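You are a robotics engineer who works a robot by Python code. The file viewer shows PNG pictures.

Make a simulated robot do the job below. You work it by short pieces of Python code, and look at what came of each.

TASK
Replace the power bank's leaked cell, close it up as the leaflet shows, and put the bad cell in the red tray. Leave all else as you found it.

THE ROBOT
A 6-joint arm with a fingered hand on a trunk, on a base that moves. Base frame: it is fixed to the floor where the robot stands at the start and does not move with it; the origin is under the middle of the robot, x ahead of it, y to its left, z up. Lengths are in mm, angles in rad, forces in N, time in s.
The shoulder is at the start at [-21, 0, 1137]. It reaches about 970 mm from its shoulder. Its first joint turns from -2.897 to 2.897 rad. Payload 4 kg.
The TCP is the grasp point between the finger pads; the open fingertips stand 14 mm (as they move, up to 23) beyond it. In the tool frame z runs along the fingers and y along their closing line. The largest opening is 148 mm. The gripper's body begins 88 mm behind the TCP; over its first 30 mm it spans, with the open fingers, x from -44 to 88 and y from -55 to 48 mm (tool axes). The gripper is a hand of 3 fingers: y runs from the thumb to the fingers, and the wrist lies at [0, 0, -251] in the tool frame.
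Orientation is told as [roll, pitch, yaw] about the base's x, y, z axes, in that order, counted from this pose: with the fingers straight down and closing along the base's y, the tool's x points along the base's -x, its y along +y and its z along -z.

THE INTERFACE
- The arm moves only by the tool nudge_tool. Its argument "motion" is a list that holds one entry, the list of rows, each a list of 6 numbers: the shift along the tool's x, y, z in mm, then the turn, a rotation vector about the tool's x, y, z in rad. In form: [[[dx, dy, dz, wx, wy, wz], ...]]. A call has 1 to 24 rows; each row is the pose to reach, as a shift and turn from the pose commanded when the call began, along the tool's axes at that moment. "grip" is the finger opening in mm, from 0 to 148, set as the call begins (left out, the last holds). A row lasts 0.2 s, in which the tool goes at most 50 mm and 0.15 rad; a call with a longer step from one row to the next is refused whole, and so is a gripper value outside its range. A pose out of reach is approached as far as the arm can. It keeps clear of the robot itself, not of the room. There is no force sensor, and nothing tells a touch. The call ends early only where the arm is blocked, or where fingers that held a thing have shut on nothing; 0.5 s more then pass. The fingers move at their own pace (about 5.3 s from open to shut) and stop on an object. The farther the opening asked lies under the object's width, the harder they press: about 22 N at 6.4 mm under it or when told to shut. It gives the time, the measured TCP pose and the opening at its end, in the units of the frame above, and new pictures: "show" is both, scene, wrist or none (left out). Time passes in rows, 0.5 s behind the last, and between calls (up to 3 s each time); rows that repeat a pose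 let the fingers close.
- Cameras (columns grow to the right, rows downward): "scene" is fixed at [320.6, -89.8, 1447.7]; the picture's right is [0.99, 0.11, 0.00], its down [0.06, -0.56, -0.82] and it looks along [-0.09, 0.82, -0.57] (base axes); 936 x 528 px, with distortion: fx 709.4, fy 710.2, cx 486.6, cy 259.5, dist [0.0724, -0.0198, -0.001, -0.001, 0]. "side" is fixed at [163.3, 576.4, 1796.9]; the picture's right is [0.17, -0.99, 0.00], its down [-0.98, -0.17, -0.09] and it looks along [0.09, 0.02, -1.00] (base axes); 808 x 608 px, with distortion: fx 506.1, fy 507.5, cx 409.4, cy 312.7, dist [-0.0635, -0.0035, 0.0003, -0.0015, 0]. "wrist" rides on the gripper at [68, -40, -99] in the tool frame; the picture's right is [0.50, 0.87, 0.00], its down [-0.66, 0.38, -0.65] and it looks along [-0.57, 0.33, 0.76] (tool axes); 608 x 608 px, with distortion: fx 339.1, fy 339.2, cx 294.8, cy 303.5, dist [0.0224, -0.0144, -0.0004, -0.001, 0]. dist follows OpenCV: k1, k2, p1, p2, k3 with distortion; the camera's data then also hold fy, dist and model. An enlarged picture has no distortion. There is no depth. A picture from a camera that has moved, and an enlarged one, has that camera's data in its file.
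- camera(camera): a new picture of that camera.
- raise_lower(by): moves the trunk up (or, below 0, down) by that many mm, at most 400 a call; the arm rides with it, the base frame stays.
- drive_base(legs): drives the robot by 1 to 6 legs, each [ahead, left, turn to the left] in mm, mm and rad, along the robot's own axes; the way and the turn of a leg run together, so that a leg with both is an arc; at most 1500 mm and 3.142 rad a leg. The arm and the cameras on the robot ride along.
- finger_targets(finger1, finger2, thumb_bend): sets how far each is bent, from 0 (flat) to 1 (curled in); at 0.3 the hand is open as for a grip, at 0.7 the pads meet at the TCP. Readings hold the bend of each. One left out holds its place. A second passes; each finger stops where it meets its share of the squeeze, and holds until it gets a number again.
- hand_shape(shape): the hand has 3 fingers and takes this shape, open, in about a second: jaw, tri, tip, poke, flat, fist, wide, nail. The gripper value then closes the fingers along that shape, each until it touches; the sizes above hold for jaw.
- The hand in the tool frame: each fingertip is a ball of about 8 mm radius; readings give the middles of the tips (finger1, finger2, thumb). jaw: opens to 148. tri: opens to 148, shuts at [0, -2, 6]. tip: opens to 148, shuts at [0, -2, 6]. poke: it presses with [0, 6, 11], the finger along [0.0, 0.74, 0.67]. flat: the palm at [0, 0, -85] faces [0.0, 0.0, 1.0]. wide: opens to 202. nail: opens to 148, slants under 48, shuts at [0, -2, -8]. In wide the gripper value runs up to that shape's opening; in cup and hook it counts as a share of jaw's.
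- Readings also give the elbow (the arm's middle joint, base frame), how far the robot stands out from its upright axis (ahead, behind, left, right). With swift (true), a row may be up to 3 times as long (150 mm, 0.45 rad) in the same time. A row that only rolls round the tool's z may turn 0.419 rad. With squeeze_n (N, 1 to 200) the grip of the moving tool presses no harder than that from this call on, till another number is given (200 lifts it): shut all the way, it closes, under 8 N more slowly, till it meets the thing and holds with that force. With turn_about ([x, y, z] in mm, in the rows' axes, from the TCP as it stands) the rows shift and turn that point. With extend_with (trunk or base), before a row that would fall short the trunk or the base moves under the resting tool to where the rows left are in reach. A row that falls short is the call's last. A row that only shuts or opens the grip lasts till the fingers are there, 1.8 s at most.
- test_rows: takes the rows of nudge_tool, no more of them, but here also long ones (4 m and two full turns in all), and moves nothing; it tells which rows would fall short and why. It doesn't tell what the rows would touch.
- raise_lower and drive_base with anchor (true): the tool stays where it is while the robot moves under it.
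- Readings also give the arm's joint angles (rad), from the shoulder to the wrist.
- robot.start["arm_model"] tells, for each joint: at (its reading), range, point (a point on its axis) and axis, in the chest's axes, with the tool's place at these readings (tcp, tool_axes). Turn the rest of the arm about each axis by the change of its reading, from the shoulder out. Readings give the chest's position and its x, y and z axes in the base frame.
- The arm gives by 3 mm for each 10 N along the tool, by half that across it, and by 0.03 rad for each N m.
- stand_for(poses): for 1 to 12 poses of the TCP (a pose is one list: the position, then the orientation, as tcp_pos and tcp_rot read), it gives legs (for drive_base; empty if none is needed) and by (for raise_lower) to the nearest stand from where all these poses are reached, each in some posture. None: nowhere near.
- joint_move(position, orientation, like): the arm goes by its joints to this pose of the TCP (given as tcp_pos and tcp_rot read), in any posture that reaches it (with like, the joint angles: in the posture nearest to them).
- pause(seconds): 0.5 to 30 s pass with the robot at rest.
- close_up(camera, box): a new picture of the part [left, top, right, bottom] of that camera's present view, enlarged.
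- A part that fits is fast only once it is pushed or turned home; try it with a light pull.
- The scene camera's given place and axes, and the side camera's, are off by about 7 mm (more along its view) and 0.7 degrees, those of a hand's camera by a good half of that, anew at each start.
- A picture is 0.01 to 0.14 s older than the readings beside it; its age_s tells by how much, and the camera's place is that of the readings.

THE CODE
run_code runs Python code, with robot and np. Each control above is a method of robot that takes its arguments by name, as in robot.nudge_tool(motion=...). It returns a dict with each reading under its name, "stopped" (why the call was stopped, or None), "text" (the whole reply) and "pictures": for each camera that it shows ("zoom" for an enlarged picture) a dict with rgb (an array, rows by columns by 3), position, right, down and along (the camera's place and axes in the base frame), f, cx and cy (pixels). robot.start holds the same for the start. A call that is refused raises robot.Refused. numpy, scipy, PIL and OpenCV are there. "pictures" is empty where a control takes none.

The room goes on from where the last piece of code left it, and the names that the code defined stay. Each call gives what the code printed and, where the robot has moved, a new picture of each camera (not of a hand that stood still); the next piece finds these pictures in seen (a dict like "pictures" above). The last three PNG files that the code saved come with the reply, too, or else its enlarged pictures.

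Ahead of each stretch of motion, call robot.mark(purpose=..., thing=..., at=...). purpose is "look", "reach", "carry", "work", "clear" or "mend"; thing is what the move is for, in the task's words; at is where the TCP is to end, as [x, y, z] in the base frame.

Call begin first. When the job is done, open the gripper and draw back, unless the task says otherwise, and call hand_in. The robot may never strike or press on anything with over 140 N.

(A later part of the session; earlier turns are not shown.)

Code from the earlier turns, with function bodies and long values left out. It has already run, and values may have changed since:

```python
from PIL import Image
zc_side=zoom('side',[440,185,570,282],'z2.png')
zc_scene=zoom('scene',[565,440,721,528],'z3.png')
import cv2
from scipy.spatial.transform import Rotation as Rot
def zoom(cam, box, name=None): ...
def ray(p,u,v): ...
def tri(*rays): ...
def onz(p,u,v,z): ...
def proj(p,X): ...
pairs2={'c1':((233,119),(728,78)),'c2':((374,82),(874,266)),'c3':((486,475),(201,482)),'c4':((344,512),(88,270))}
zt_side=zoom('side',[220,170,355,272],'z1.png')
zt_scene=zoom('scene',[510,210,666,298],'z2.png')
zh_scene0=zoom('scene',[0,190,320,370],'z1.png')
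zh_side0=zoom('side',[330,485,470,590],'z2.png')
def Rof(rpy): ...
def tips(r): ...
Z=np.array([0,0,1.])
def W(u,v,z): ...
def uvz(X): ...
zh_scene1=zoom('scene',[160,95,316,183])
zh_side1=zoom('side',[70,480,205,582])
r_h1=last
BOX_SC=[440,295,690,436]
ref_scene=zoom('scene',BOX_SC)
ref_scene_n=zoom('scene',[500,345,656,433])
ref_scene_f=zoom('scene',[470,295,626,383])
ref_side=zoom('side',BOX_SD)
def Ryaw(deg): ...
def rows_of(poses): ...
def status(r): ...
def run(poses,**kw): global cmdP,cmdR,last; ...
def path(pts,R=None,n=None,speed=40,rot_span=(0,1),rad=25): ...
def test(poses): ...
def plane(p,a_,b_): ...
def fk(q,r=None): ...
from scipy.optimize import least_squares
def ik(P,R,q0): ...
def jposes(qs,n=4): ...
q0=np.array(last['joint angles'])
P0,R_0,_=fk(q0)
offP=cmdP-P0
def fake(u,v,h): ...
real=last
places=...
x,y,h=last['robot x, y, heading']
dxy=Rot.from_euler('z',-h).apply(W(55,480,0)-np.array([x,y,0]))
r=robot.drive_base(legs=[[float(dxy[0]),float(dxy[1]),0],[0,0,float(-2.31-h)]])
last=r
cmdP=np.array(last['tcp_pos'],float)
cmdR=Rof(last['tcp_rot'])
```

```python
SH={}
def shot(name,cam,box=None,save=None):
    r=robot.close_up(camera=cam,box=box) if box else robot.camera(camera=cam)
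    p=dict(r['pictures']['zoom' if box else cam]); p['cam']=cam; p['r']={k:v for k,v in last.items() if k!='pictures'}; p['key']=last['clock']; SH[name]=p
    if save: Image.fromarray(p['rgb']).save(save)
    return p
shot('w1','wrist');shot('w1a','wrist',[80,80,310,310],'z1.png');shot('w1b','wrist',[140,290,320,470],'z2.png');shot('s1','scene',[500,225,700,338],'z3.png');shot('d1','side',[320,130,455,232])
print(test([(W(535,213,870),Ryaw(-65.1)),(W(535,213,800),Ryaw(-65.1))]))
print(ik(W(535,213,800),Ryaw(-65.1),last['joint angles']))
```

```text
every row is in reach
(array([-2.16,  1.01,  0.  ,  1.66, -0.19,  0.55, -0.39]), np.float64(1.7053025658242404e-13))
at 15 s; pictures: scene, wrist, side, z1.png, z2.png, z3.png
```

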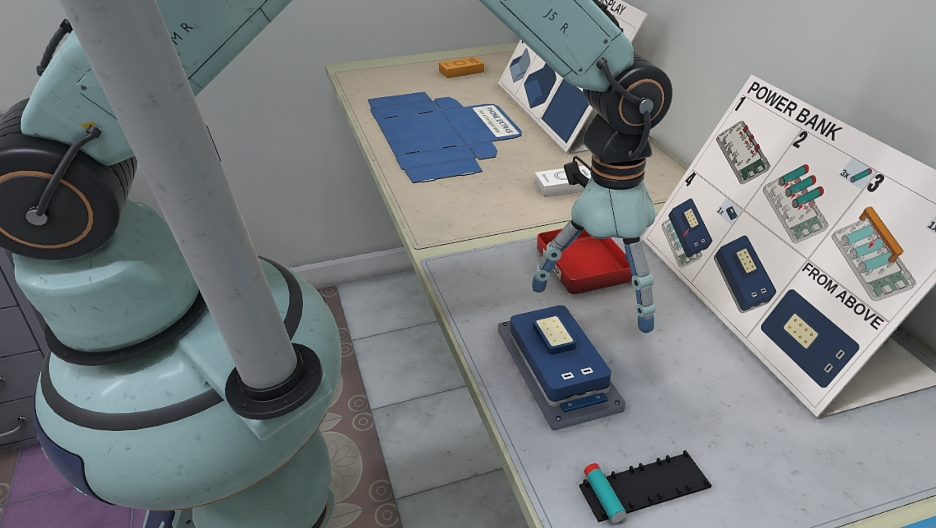

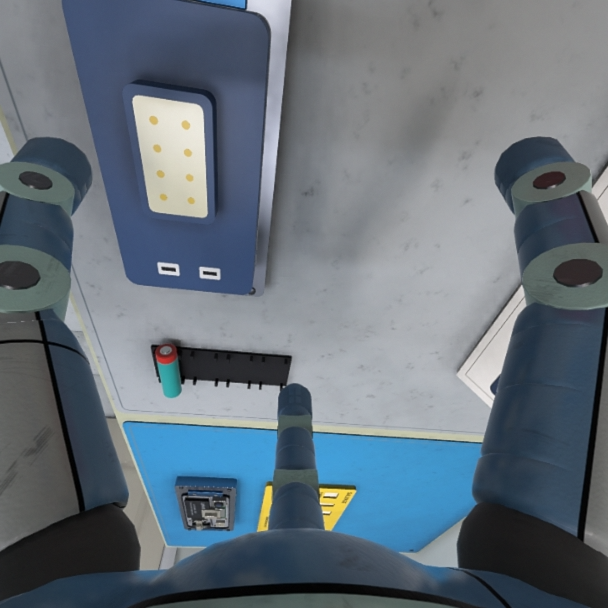

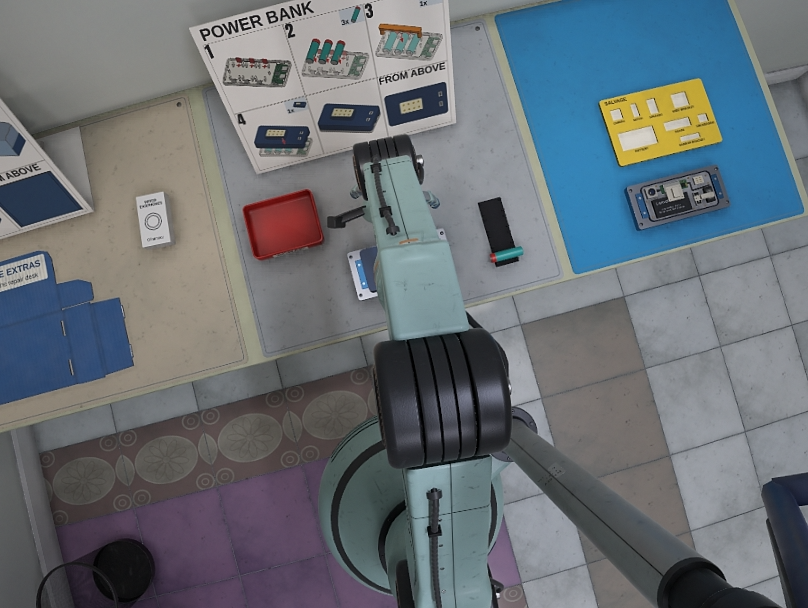

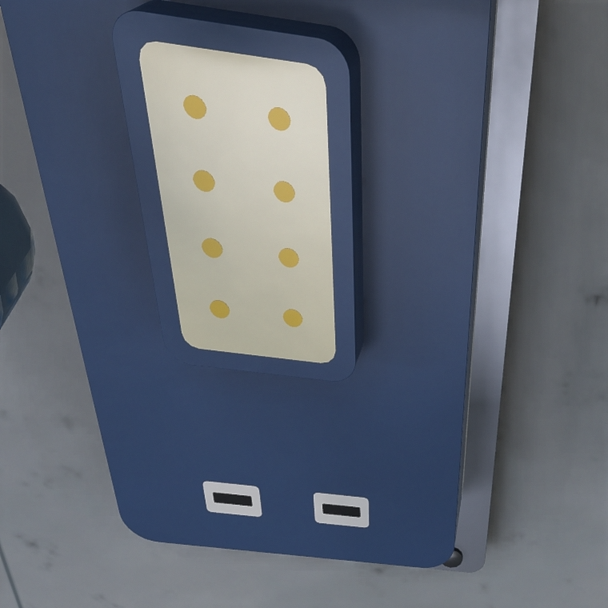

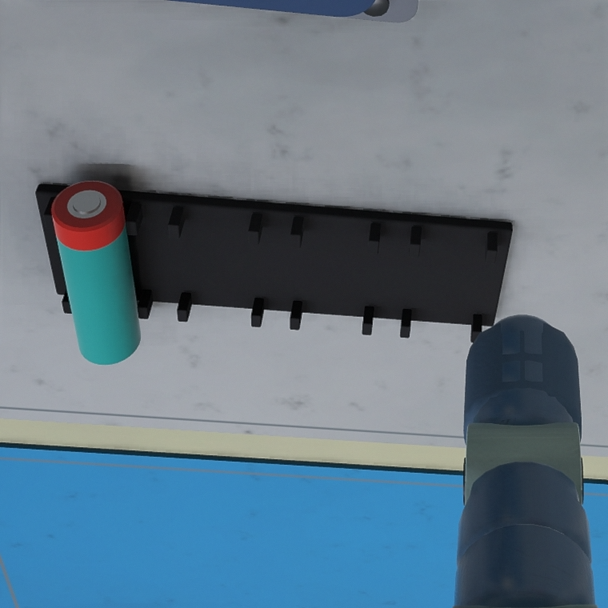

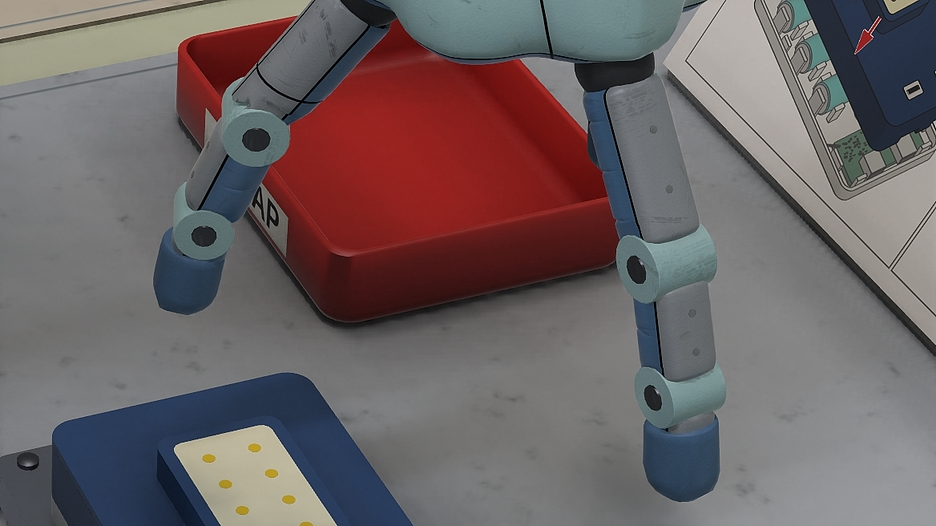

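```python
robot.mark(purpose='reach',thing='power bank cover',at=W(576,445,872).tolist())
r=run(path([W(576,445,872)],Ryaw(-155.1)),grip=126)
shot('w2','wrist');shot('w2a','wrist',[130,130,470,470],'z1.png');shot('s2','scene',[440,240,660,364],'z2.png')
```

```text
t 18.0 uvz [575.12 445.24 872.5 ] cmd [576. 445. 872.] rot [   0.06   -0.06 -155.21] grip 123.1 jaw bend [0.36, 0.36, 0.37] stopped None
  tips [[61.3, 34.9, 5.9], [-61.3, 35.0, 5.5], [-0.3, -71.0, 6.1]] q [-2.623, 0.841, 0.0, 1.813, -0.11, 0.595, 1.576] chest [-119.0, 496.4, 1140.0]
at 18 s; pictures: scene, wrist, side, z1.png, z2.png
```

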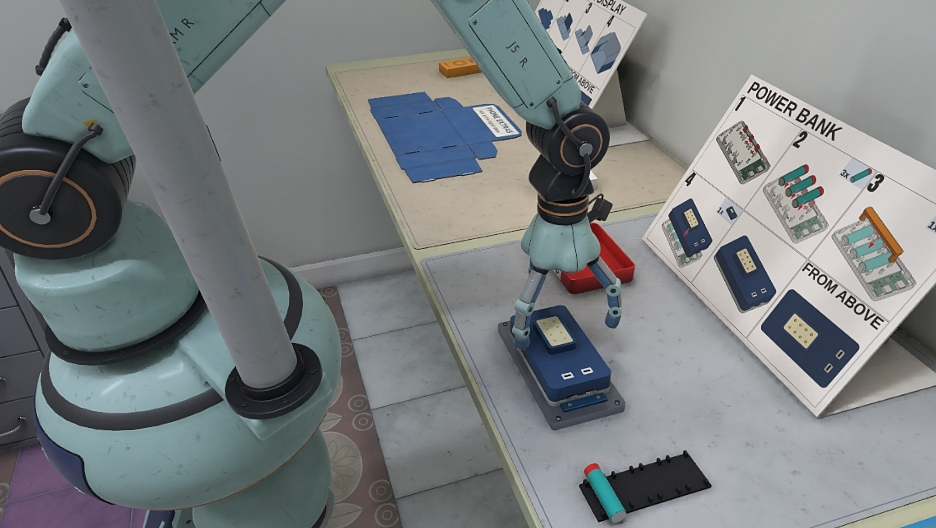

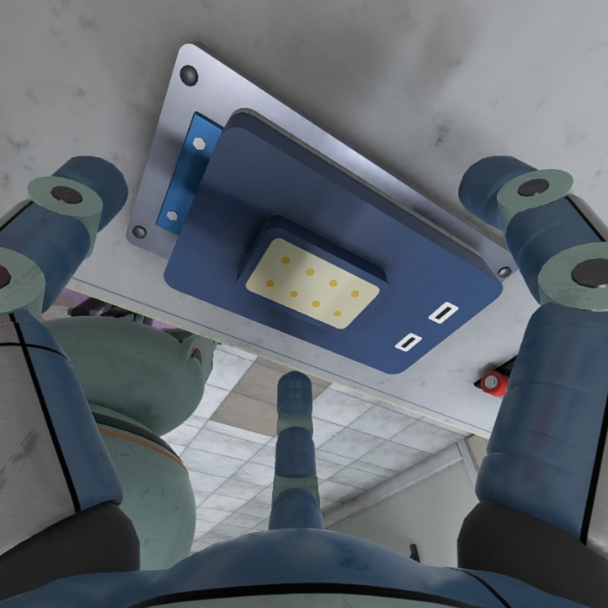

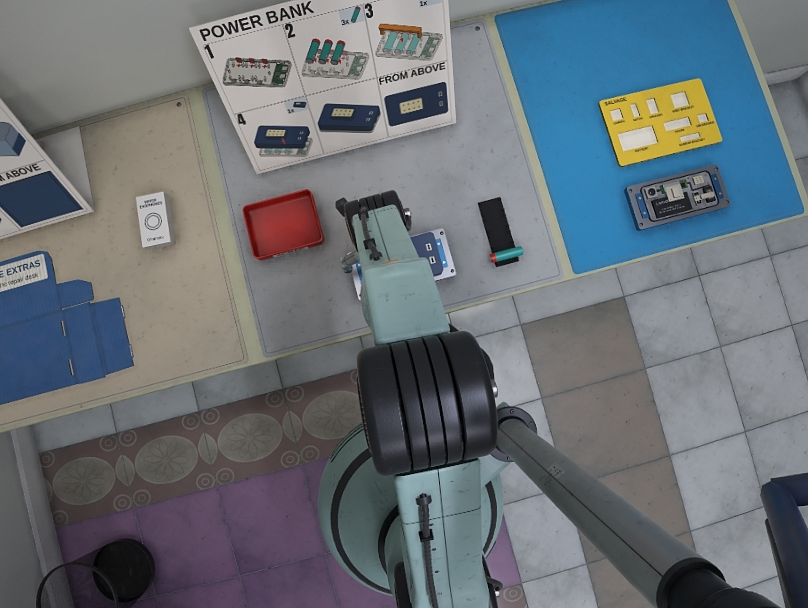

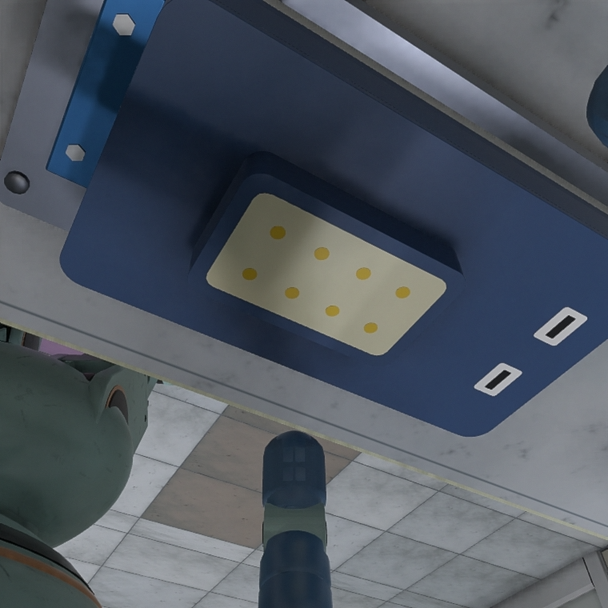

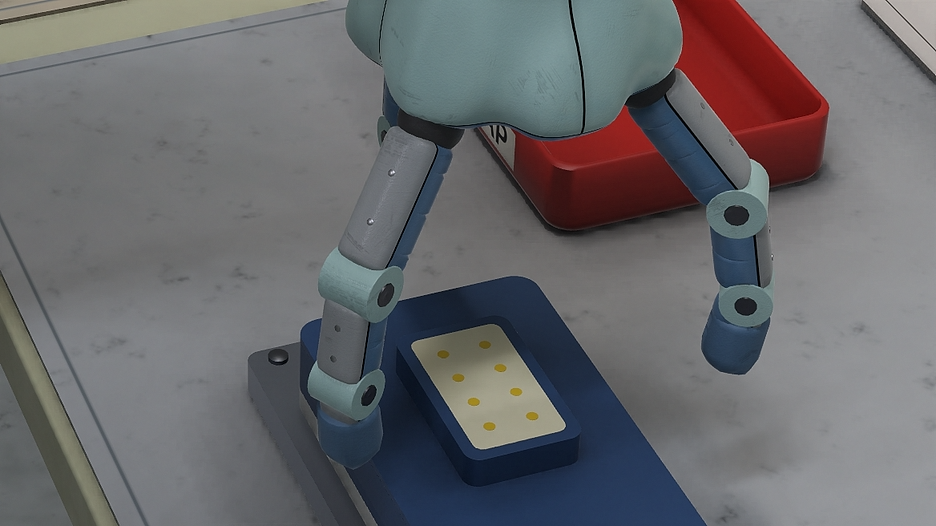

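```python
from PIL import ImageDraw
from scipy import ndimage as ndi
for nm,p,cam,rr in [('ref_side',ref_side,'side',r_h1),('ref_sf',ref_scene_f,'scene',r_h1),('ref_sn',ref_scene_n,'scene',r_h1),('ref_s',ref_scene,'scene',r_h1),('hs0',zh_scene0,'scene',robot.start),('hd0',zh_side0,'side',robot.start),('hs1',zh_scene1,'scene',r_h1),('hd1',zh_side1,'side',r_h1),('c_side',zc_side,'side',robot.start),('c_scene',zc_scene,'scene',robot.start),('t_side',zt_side,'side',robot.start),('t_scene',zt_scene,'scene',robot.start)]:
    q=dict(p);q['cam']=cam;q['r']={k:v for k,v in rr.items() if k!='pictures'};q['key']=rr['clock'];SH[nm]=q
def blob(name,u,v,win=22):
    im=SH[name]['rgb'].astype(float);u,v=int(round(u)),int(round(v))
    x0,y0=max(u-win,0),max(v-win,0);sub=ndi.gaussian_filter(im[y0:v+win+1,x0:u+win+1],(0.7,0.7,0))
    c=sub[v-y0-1:v-y0+2,u-x0-1:u-x0+2].mean((0,1));dd=np.linalg.norm(sub-c,axis=2)
    lab,_=ndi.label(dd<25);m=lab==lab[v-y0,u-x0]
    ring=ndi.binary_dilation(m,iterations=4)&~ndi.binary_dilation(m,iterations=2)
    lab,_=ndi.label(dd<np.median(dd[ring])/2);m=lab==lab[v-y0,u-x0]
    cy,cx=ndi.center_of_mass(m)
    if np.hypot(cx+x0-u,cy+y0-v)>4: print('far',name,u,v,cx+x0,cy+y0,m.sum())
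    return (cx+x0,cy+y0)
OBS=[]
def add(name,d,auto=True,sig=0.12,win=24):
    for k,uv in d.items(): OBS.append((name,k,blob(name,*uv,win) if auto else uv,sig))
add('ref_side',{'Ln0':(304.5,320.5),'Ln1':(341,311),'Ln2':(378,301),'Ln3':(414,291.5),'Lf0':(293,278),'Lf1':(330,268),'Lf2':(366,259),'Lf3':(402.5,249),'usbn':(582,272),'usbf':(561,195),'hexRn':(650.5,286),'hexRf':(620,176.5),'hexLn':(174,412),'hexLf':(144.5,301.5)})
add('ref_sf',{'Ln0':(444,171),'Ln1':(465,204),'Ln2':(487,238),'Ln3':(509,272),'Lf0':(503,157),'Lf1':(525,190),'Lf2':(547,224),'Lf3':(569,258),'usbn':(585,483),'usbf':(701,453)},win=32)
add('ref_sn',{'hexRn':(419,357),'hexRf':(589,312.5)})
add('w1a',{'Ln0':(195,107),'Ln1':(204,181),'Ln2':(212,248),'Ln3':(220,309),'Lf0':(279,118),'Lf1':(284,191),'Lf2':(289,257),'Lf3':(293,318),'usbn':(232,499),'usbf':(341,510)},win=28)
add('w2a',{'Ln0':(250,274),'Ln1':(292,293),'Ln2':(332,311),'Ln3':(370,328),'Lf0':(278,233),'Lf1':(321,253),'Lf2':(363,273),'Lf3':(402,292),'usbn':(498,379),'usbf':(561,327),'hexLn':(76,153),'hexLf':(124,25)})
def draw(name,out,pts=[],circ=[],lines=[],cam=None,scale=1):
    p=cam or C(name); im=Image.fromarray(SH[name]['rgb']); 
    if scale!=1: im=im.resize((im.width*scale,im.height*scale),Image.BICUBIC)
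    d=ImageDraw.Draw(im); f=lambda X:(proj(p,X)+.5)*scale-.5
    for X in pts:
        x,y=f(X);d.line([x-4,y,x+4,y],fill='magenta');d.line([x,y-4,x,y+4],fill='magenta')
    for X,rad in circ:
        a=X-p['position'];a/=np.linalg.norm(a);e1=np.cross(a,[.3,.2,1]);e1/=np.linalg.norm(e1);e2=np.cross(a,e1)
        d.line([tuple(f(X+rad*(np.cos(t)*e1+np.sin(t)*e2))) for t in np.linspace(0,6.29,40)],fill='yellow')
    for L in lines: d.line([tuple(f(X)) for X in L],fill='lime')
    if out: im.save(out)
    return im
shot('w2t','wrist',[10,130,160,280]);shot('w2f1','wrist',[440,130,590,280]);shot('w2f2','wrist',[244,350,346,452])
ims=[draw(n,None,circ=[(X,8) for X in tips(SH[n]['r'])],pts=tips(SH[n]['r']),cam=SH[n]) for n in ('w2t','w2f2','w2f1')]
Image.fromarray(np.hstack(ims)).save('z1.png')
ims=[draw(n,None,circ=[(X,8) for X in tips(SH[n]['r'])],pts=tips(SH[n]['r']),cam=SH[n]) for n in ('s1','s2')]
Image.fromarray(np.vstack(ims)).save('z2.png')
for k in ['Ln0','Lf3','usbn','usbf']:
    X,e=tri(*[ray(SH[n],*uv) for n,kk,uv,s in OBS if kk==k and n[0]=='w']);X2,_=tri(*[ray(SH[n],*uv) for n,kk,uv,s in OBS if kk==k and n[0]!='w']);print(k,uvz(X),e,uvz(X2))
```

```text
Ln0 [557.69 447.95 851.46] [0.0420363434354426, 0.042036343435460206] [564.21 453.91 839.23]
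Lf3 [571.72 410.95 850.98] [0.03692371650365011, 0.03692371650347614] [578.45 417.42 839.59]
usbn [550.3  354.82 838.56] [0.06453189063948356, 0.06453189063936511] [558.32 362.67 828.6 ]
usbf [577.24 354.86 838.74] [0.001662817322180192, 0.0016628173222080107] [584.68 362.67 828.99]
at 18 s; pictures: z1.png, z2.png
```

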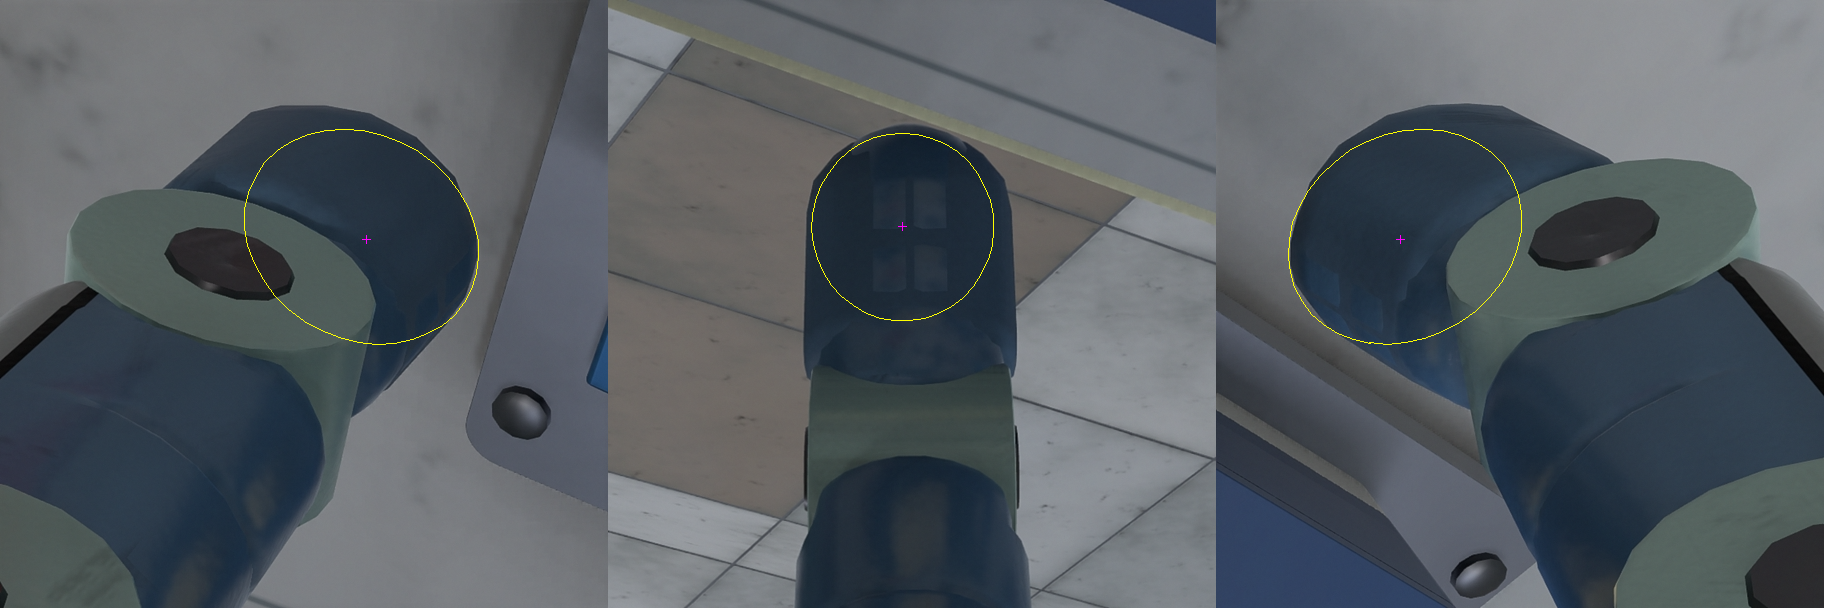

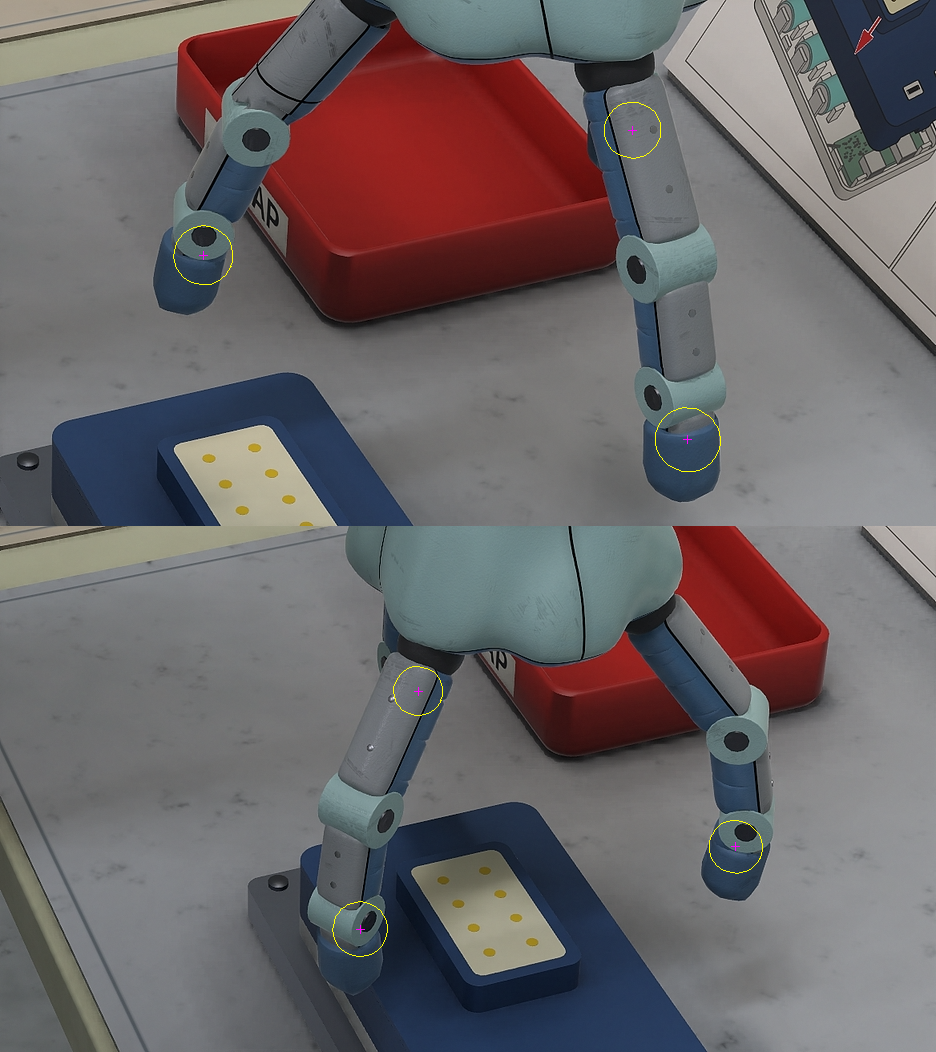

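```python
TIPOBS=[('s1',2,(186,282),.9),('s1',1,(682,466),.9),('s2',1,(351,438),.9),('s2',0,(731,346),.9),('hs0',1,(623,289),1.5),('hs0',2,(309,471),1.5),('hd0',1,(244,83),1.5),('hd0',2,(610,392),1.5),
        ('w2t',2,(362,232),.8),('w2f1',0,(189,232),.8),('w2f2',1,(300,222),.4)]
def camadj(p,cal):
    Rc=np.stack([p['right'],p['down'],p['along']],1);pos=np.array(p['position'],float)
    if p['cam']=='wrist':
        Rt=Rof(p['r']['tcp_rot']);x=cal['wrist'];pos=pos+Rt@x[:3];Rc=Rot.from_rotvec(Rt@x[3:]).as_matrix()@Rc
        y=cal.get(p['key'])
        if y is not None:
            Rr=Rot.from_rotvec(y[3:]).as_matrix();t=np.array(p['r']['tcp_pos']);pos=t+Rr@(pos-t)+y[:3];Rc=Rr@Rc
    else:
        x=cal[p['cam']];pos=pos+x[:3];Rc=Rot.from_rotvec(x[3:]).as_matrix()@Rc
    q={k:v for k,v in p.items()};q.update(position=pos,right=Rc[:,0],down=Rc[:,1],along=Rc[:,2]);return q
LEVEL=[['Ln0','Ln3','Lf0','Lf3'],['usbn','usbf'],['hexRn','hexRf','hexLn','hexLf']]
def BA():
    global CAL,PT
    names=sorted({k for _,k,_,_ in OBS}); keys=sorted({SH[n]['key'] for n,_,_,_ in OBS if SH[n]['cam']=='wrist'})
    cams=['scene','side','wrist']+keys
    X0=[tri(*[ray(SH[n],*uv) for n,kk,uv,s in OBS if kk==k])[0] for k in names]
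    def unpack(x): return {c:x[6*i:6*i+6] for i,c in enumerate(cams)},dict(zip(names,x[6*len(cams):].reshape(-1,3)))
    def f(x,ret=False):
        cal,pt=unpack(x);cs={n:camadj(SH[n],cal) for n in {o[0] for o in OBS+TIPOBS}};res=[]
        for n,k,uv,s in OBS:
            c=cs[n];res+=list((proj(c,pt[k])-uv)*((pt[k]-c['position'])@c['along'])/c['f']/s)
        for n,i,uv,s in TIPOBS:
            c=cs[n];X=tips(SH[n]['r'])[i];y=cal.get(SH[n]['key'])
            if y is not None: t=np.array(SH[n]['r']['tcp_pos']);X=t+Rot.from_rotvec(y[3:]).apply(X-t)+y[:3]
            res+=list((proj(c,X)-uv)*((X-c['position'])@c['along'])/c['f']/s)
        if ret: return np.array(res)
        for c in cams:
            sp,sr={'scene':(6,.01),'side':(6,.01),'wrist':(3,.006)}.get(c,(.35,.001))
            res+=list(cal[c][:3]/sp)+list(cal[c][3:]/sr)
        for L in LEVEL:
            z=np.array([pt[k][2] for k in L]);res+=list((z-z.mean())/.1)
        return np.array(res)
    s=least_squares(f,np.r_[np.zeros(6*len(cams)),np.ravel(X0)],x_scale='jac');CAL,PT=unpack(s.x)
    e=f(s.x,True).reshape(-1,2);print('rms',e[:len(OBS)].std(),'tips',e[len(OBS):].std(),[(o[0],o[1],ee) for o,ee in zip(OBS+TIPOBS,e) if np.abs(ee).max()>2.5])
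    for c in cams: print(c,CAL[c][:3],np.degrees(CAL[c][3:]))
def C(name): return camadj(SH[name],CAL)
BA()
for k in PT: print(k,uvz(PT[k]))
```

```text
rms 0.18314978333460297 tips 0.8219281855764476 []
scene [ 0.77  2.91 -0.1 ] [ 0.4   0.45 -0.46]
side [-3.3  -2.29  2.42] [-0.24  0.1  -0.17]
wrist [-0.69 -1.05 -0.04] [-0.48  0.11 -0.03]
15.5 [-0.1   0.18 -0.08] [ 0.01 -0.    0.  ]
18.0 [-0.05 -0.24  0.04] [-0.01 -0.    0.  ]
Lf0 [573.1  448.57 854.53]
Lf1 [573.07 436.6  854.56]
Lf2 [573.   424.56 854.56]
Lf3 [572.92 412.56 854.52]
Ln0 [559.1  448.63 854.52]
Ln1 [559.04 436.63 854.5 ]
Ln2 [558.99 424.65 854.51]
Ln3 [558.91 412.62 854.49]
hexLf [585.49 497.53 819.17]
hexLn [547.48 497.81 819.18]
hexRf [584.56 335.42 819.21]
hexRn [546.61 335.61 819.16]
usbf [578.69 358.51 843.8 ]
usbn [552.67 358.65 843.75]
at 18 s; pictures: none, as the robot has not moved
```

```python
O=np.mean([PT[k] for k in ('hexLf','hexLn','hexRf','hexRn')],0);O[2]=0
dv=PT['hexLf']+PT['hexLn']-PT['hexRf']-PT['hexRn'];A=np.arctan2(dv[1],dv[0])-np.pi/2;AD=np.degrees(A);print(O,AD)
U=np.array([np.cos(A),np.sin(A),0]);V=np.array([-np.sin(A),np.cos(A),0]);B=np.stack([U,V,Z],1)
def W(u,v,z): return O+B@np.array([u,v,z],float)
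def uvz(X): return (np.array(X,float)-O)@B
def rrect(u0,v0,hu,hv,rad,z):
    out=[]
    for k,(su,sv) in enumerate([(1,1),(-1,1),(-1,-1),(1,-1)]):
        for t in np.linspace(0,np.pi/2,7)+k*np.pi/2: out.append(W(u0+su*(hu-rad)+rad*np.cos(t),v0+sv*(hv-rad)+rad*np.sin(t),z))
    return out+[out[0]]
for k,(u,v) in {'a':(250,184),'b':(500,120),'c':(300,436),'d':(560,366),'e':(160,290),'f':(190,400),'g':(604,160),'h':(636,280)}.items(): print(k,uvz(onz(C('ref_side'),u,v,843.5)))
for k in PT: print(k,uvz(PT[k]))
L=[rrect(0,0,41.3,74.3,9,843.5),rrect(0,0,41.3,74.3,9,823.5),rrect(0,0,41.3,74.3,9,814)]
ims=[draw(n,None,lines=L) for n in ('w1a','w2a')];Image.fromarray(np.hstack(ims)).save('z1.png')
ims=[draw(n,None,lines=L) for n in ('ref_sn','ref_sf')];Image.fromarray(np.vstack(ims)).save('z2.png')
for k,(a_,b_) in pairs2.items(): 
    X,e=tri(ray(C('c_side'),*a_),ray(C('c_scene'),*b_));print(k,uvz(X),e)
for k,(a_,b_) in {'t1':((146,220),(508,79)),'t2':((540,124),(747,328)),'t3':((610,420),(372,415)),'t4':((215,520),(172,143))}.items():
    X,e=tri(ray(C('t_side'),*a_),ray(C('t_scene'),*b_));print(k,uvz(X),e)
# table height by texture match
def ortho(c,u0,u1,v0,v1,z,res=.3):
    uu,vv=np.meshgrid(np.arange(u0,u1,res),np.arange(v1,v0,-res));X=O+uu[...,None]*U+vv[...,None]*V+z*Z
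    m=proj(c,X.reshape(-1,3)).reshape(*uu.shape,2).astype(np.float32);return cv2.remap(c['rgb'],m[...,0],m[...,1],cv2.INTER_LINEAR)
def hp(im): g=im.astype(float).mean(2);g=ndi.gaussian_filter(g,1.5)-ndi.gaussian_filter(g,10);return (g-g.mean())/g.std()
for z in np.arange(800,810,1.): print(z,[round((hp(ortho(C('ref_side'),60,100,-60,40,z))*hp(ortho(C(n),60,100,-60,40,z))).mean(),3) for n in ('ref_s','w1')])
```

```text
[338.02 616.19   0.  ] 24.58319574955851
a [ 42.14  37.42 843.5 ]
b [ 41.56 -45.72 843.5 ]
c [-41.02  42.76 843.5 ]
d [-40.73 -43.36 843.5 ]
e [ 16.22  74.05 843.5 ]
f [-20.7   73.74 843.5 ]
g [ 20.25 -74.65 843.5 ]
h [-20.15 -74.24 843.5 ]
Lf0 [  6.89  32.01 854.53]
Lf1 [  6.92  20.05 854.56]
Lf2 [  6.93   8.01 854.56]
Lf3 [  6.91  -3.99 854.52]
Ln0 [ -7.11  32.   854.52]
Ln1 [ -7.1  20.  854.5]
Ln2 [ -7.09   8.02 854.51]
Ln3 [ -7.11  -4.01 854.49]
hexLf [ 19.01  81.04 819.17]
hexLn [-19.01  81.11 819.18]
hexRf [ 18.98 -81.07 819.21]
hexRn [-18.98 -81.08 819.16]
usbf [ 12.98 -58.01 843.8 ]
usbn [-13.04 -58.02 843.75]
c1 [  81.83 -181.23  806.17] [0.395266248903873, 0.3952662489039544]
c2 [  81.79 -229.08  807.96] [0.041373340699179396, 0.04137334069908259]
c3 [ -52.91 -228.93  805.59] [0.005396238851128686, 0.005396238851087563]
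c4 [ -52.42 -181.15  804.99] [0.16305414213690195, 0.1630541421369287]
t1 [186.   271.   833.32] [1.6064183415271138, 1.6064183415270321]
t2 [184.84 136.07 836.3 ] [0.37464597799620747, 0.37464597799607]
t3 [ 82.87 138.7  831.71] [0.0034763069457933045, 0.003476306945889376]
t4 [ 83.86 272.36 832.25] [0.021957671246197085, 0.02195767124630453]
800.0 [np.float64(0.012), np.float64(0.168)]
801.0 [np.float64(0.025), np.float64(0.172)]
802.0 [np.float64(0.041), np.float64(0.169)]
803.0 [np.float64(0.049), np.float64(0.16)]
804.0 [np.float64(0.045), np.float64(0.147)]
805.0 [np.float64(0.038), np.float64(0.131)]
806.0 [np.float64(0.034), np.float64(0.115)]
807.0 [np.float64(0.031), np.float64(0.1)]
808.0 [np.float64(0.029), np.float64(0.087)]
809.0 [np.float64(0.027), np.float64(0.075)]
at 18 s; pictures: z1.png, z2.png
```

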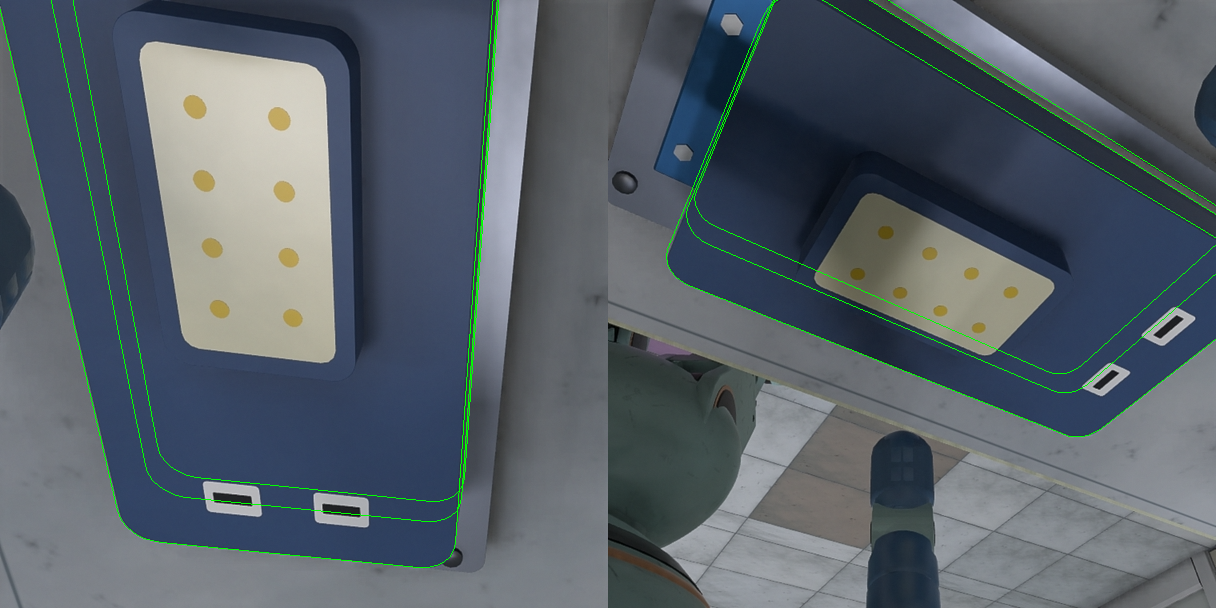

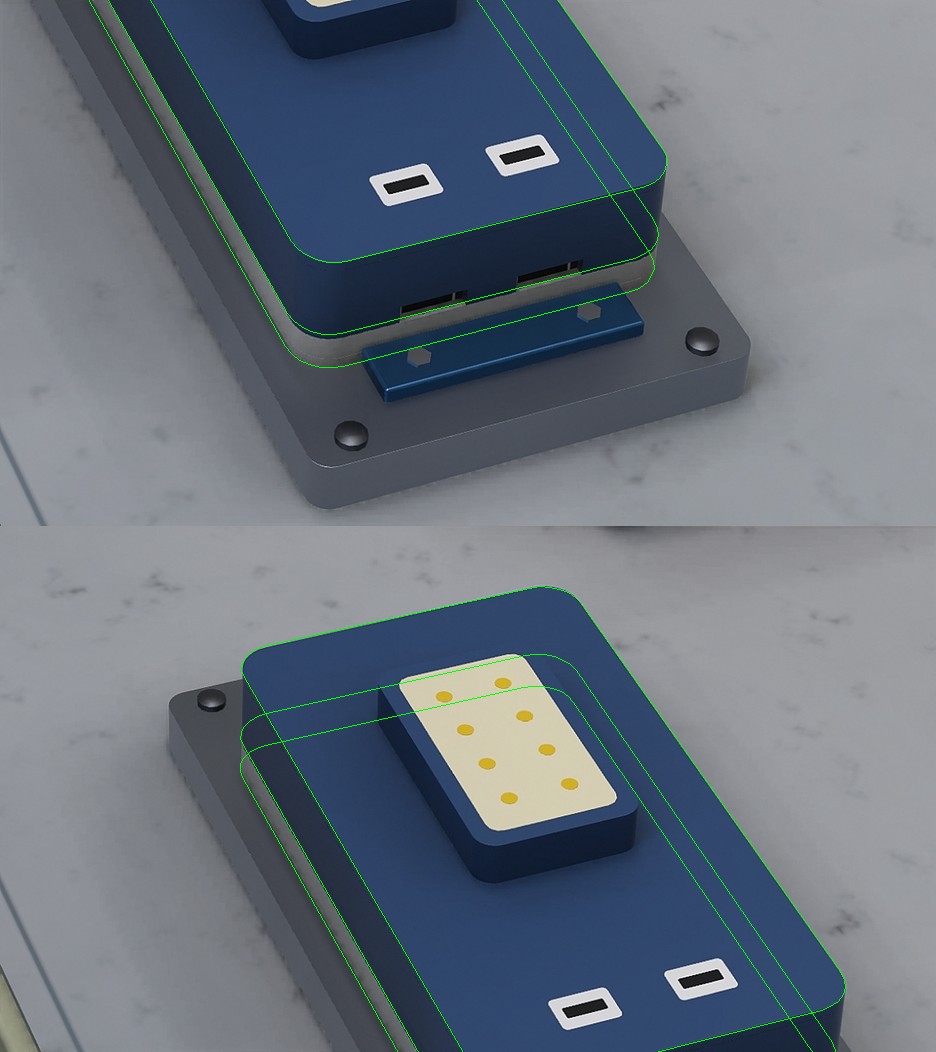

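```python
RL=Ryaw(AD-180)
robot.mark(purpose='reach',thing='power bank cover',at=W(0,25.4,840.5).tolist())
r=run(path([W(0,25.4,858),W(0,25.4,840.5)],RL,speed=12,rad=8),grip=114)
shot('w3','wrist');shot('w3a','wrist',[200,260,540,600])
r=run([(cmdP,cmdR)],grip=85)
shot('w4','wrist');shot('w4a','wrist',[200,260,540,600],'z1.png');shot('s4',"scene",BOX_SC,'z2.png')
```

```text
t 19.2 uvz [  0.63  25.46 839.9 ] cmd [  0.   25.4 840.5] rot [   0.17   -0.17 -155.44] grip 110.6 jaw bend [0.4, 0.4, 0.41] stopped None
  tips [[55.0, 31.8, 5.9], [-54.8, 32.8, 6.1], [0.8, -65.0, 6.2]] q [-2.609, 0.894, 0.0, 1.84, -0.127, 0.518, 1.588] chest [-118.9, 496.4, 1140.0]
t 20.5 uvz [  0.59  25.37 839.7 ] cmd [  0.   25.4 840.5] rot [   0.17   -0.06 -155.44] grip 90.4 jaw bend [0.46, 0.47, 0.45] stopped None
  tips [[47.7, 26.0, 6.0], [-45.4, 25.1, 5.4], [0.1, -54.0, 6.3]] q [-2.609, 0.894, 0.0, 1.841, -0.129, 0.517, 1.59] chest [-118.9, 496.3, 1140.0]
at 21 s; pictures: scene, wrist, side, z1.png, z2.png
```

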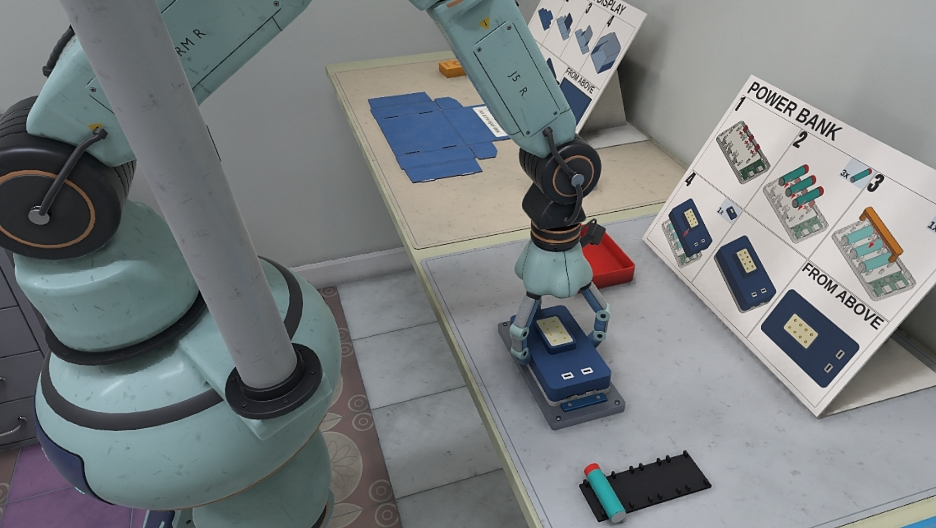

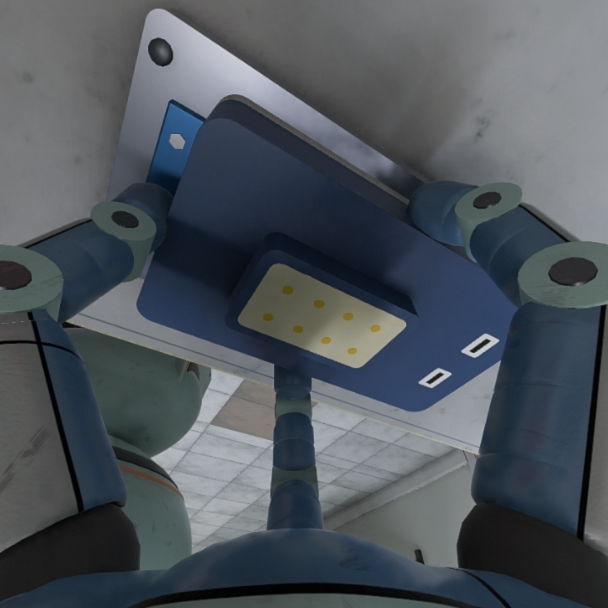

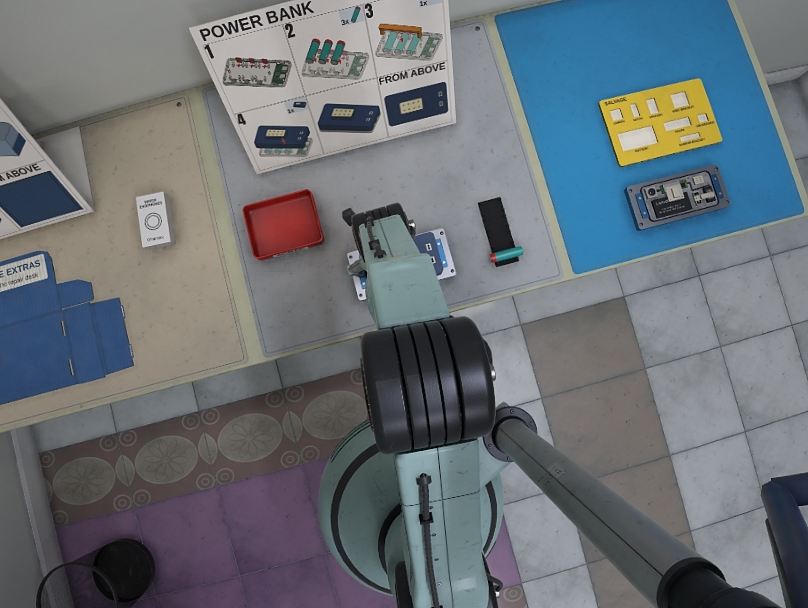

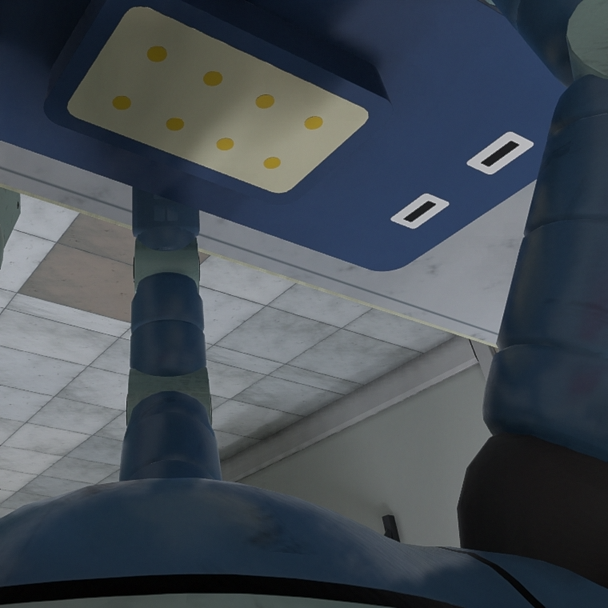

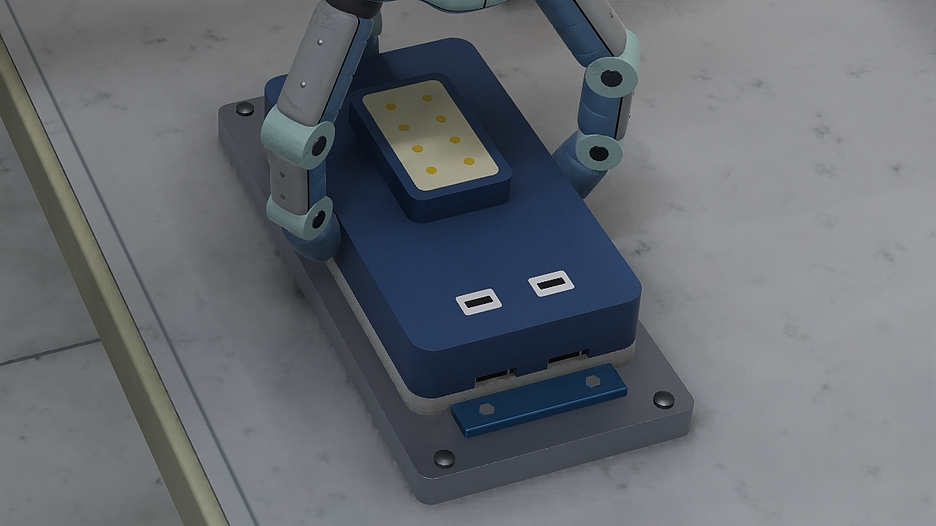

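```python
robot.mark(purpose='work',thing='power bank cover',at=W(0,25.4,880).tolist())
r=run([(W(0,25.4,840.5+dz),RL) for dz in (1,3,5,8,11,15,21,29,36,40)],grip=80)
shot('w5','wrist');shot('w5a','wrist',[200,260,540,600]);shot('s5',"scene",[440,275,720,433],'z2.png')
```

```text
t 22.9 uvz [ -0.32  24.57 882.  ] cmd [  0.   25.4 880.5] rot [   0.17   -0.06 -155.44] grip 90.4 jaw bend [0.46, 0.47, 0.45] stopped None
  tips [[45.9, 26.3, 6.3], [-45.4, 25.1, 5.4], [0.1, -54.0, 6.3]] q [-2.616, 0.806, 0.0, 1.85, -0.112, 0.593, 1.576] chest [-119.0, 496.4, 1140.0]
at 23 s; pictures: scene, wrist, side, z2.png
```

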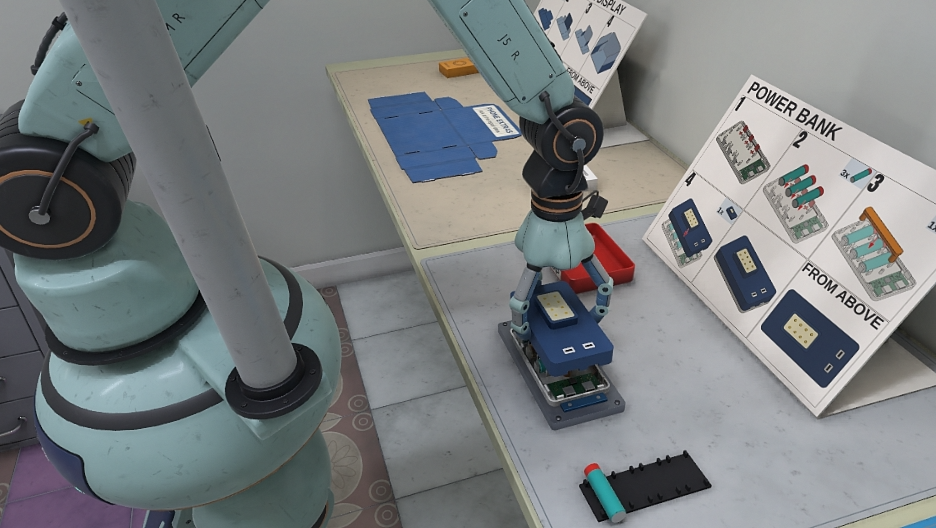

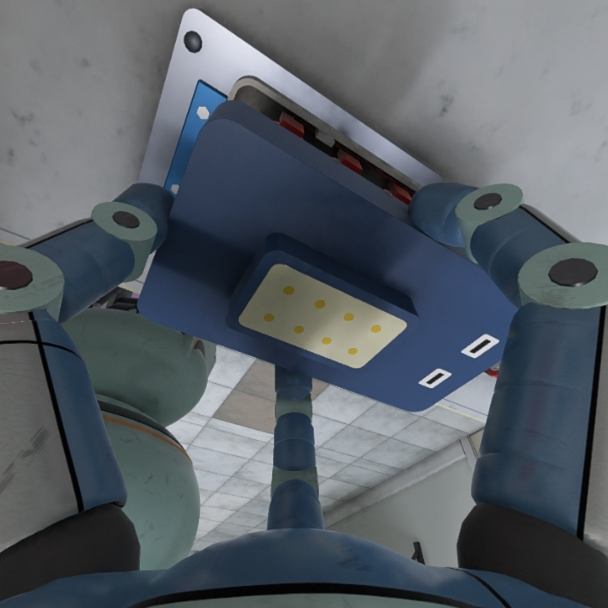

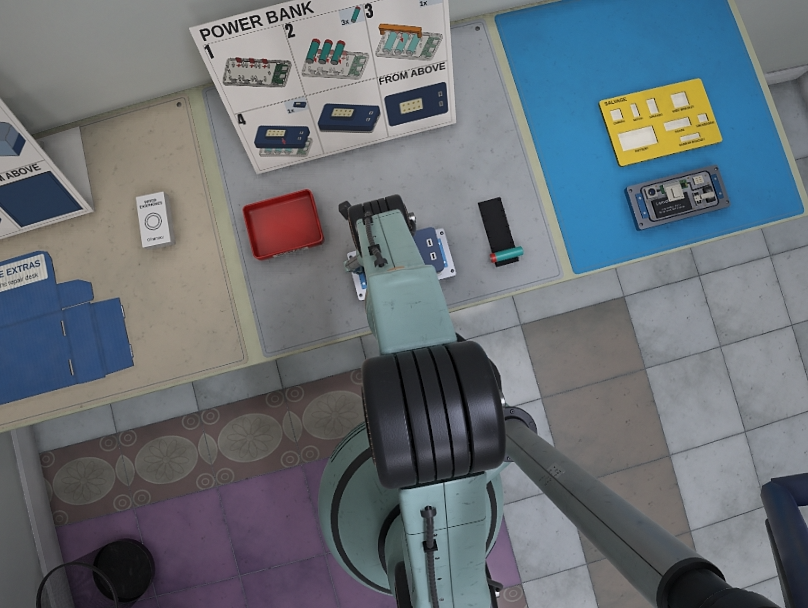

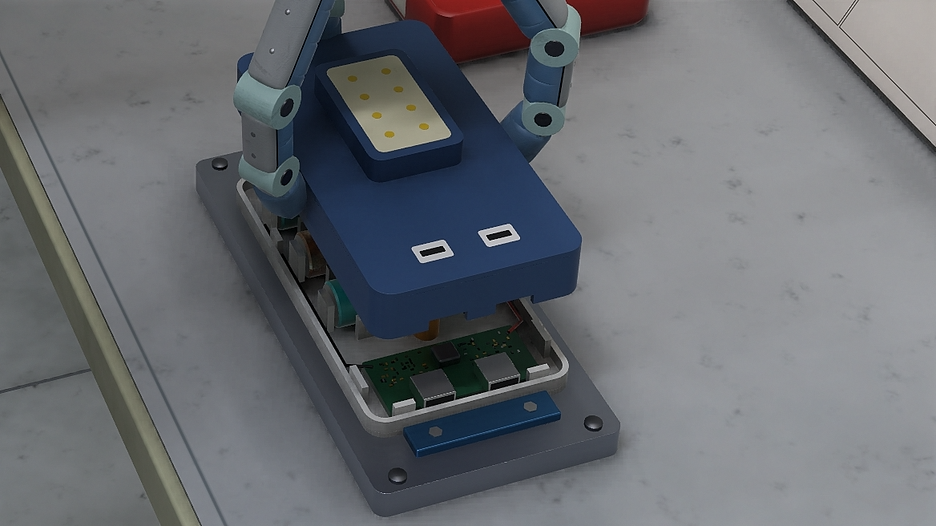

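```python
LIDP=(125,27)
robot.mark(purpose='carry',thing='power bank cover',at=W(*LIDP,819.7).tolist())
ps=path([W(*LIDP,880),W(*LIDP,826)],RL,speed=32,rad=35)+[(W(*LIDP,z),RL) for z in (822.5,820.5,819.7)]
r=run(ps)
shot('w6a','wrist',[200,260,540,600]);shot('s6',"scene",BOX_SC,'z1.png');shot('s6l',"scene",[570,275,770,388],'z2.png')
for n in ('w3a','w4a','w5a','w6a'): print(n,np.round([blob(n,*uv,30) for uv in [(157,54),(121,103),(313,123),(272,162),(420,211),(500,153)]],1).tolist())
```

```text
t 25.3 uvz [125.48  26.73 820.3 ] cmd [125.   27.  819.7] rot [   0.17   -0.06 -155.44] grip 90.5 jaw bend [0.45, 0.47, 0.45] stopped None
  tips [[47.6, 26.4, 6.1], [-44.9, 25.5, 5.9], [0.1, -54.0, 6.3]] q [-2.632, 1.171, 0.0, 1.279, -0.084, 0.801, 1.559] chest [-118.9, 496.5, 1140.0]
w3a [[158.1, 52.0], [122.7, 100.8], [314.2, 120.8], [272.7, 161.0], [420.1, 209.7], [500.3, 151.9]]
w4a [[156.5, 53.5], [121.4, 102.3], [313.1, 122.3], [271.5, 162.5], [419.3, 211.1], [499.6, 153.2]]
w5a [[157.9, 54.3], [122.6, 103.0], [314.1, 123.1], [272.4, 163.0], [419.4, 211.5], [499.5, 154.1]]
w6a [[159.4, 54.4], [124.4, 103.0], [315.8, 122.8], [274.2, 162.9], [421.9, 211.3], [502.2, 153.6]]
at 25 s; pictures: scene, wrist, side, z1.png, z2.png
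```

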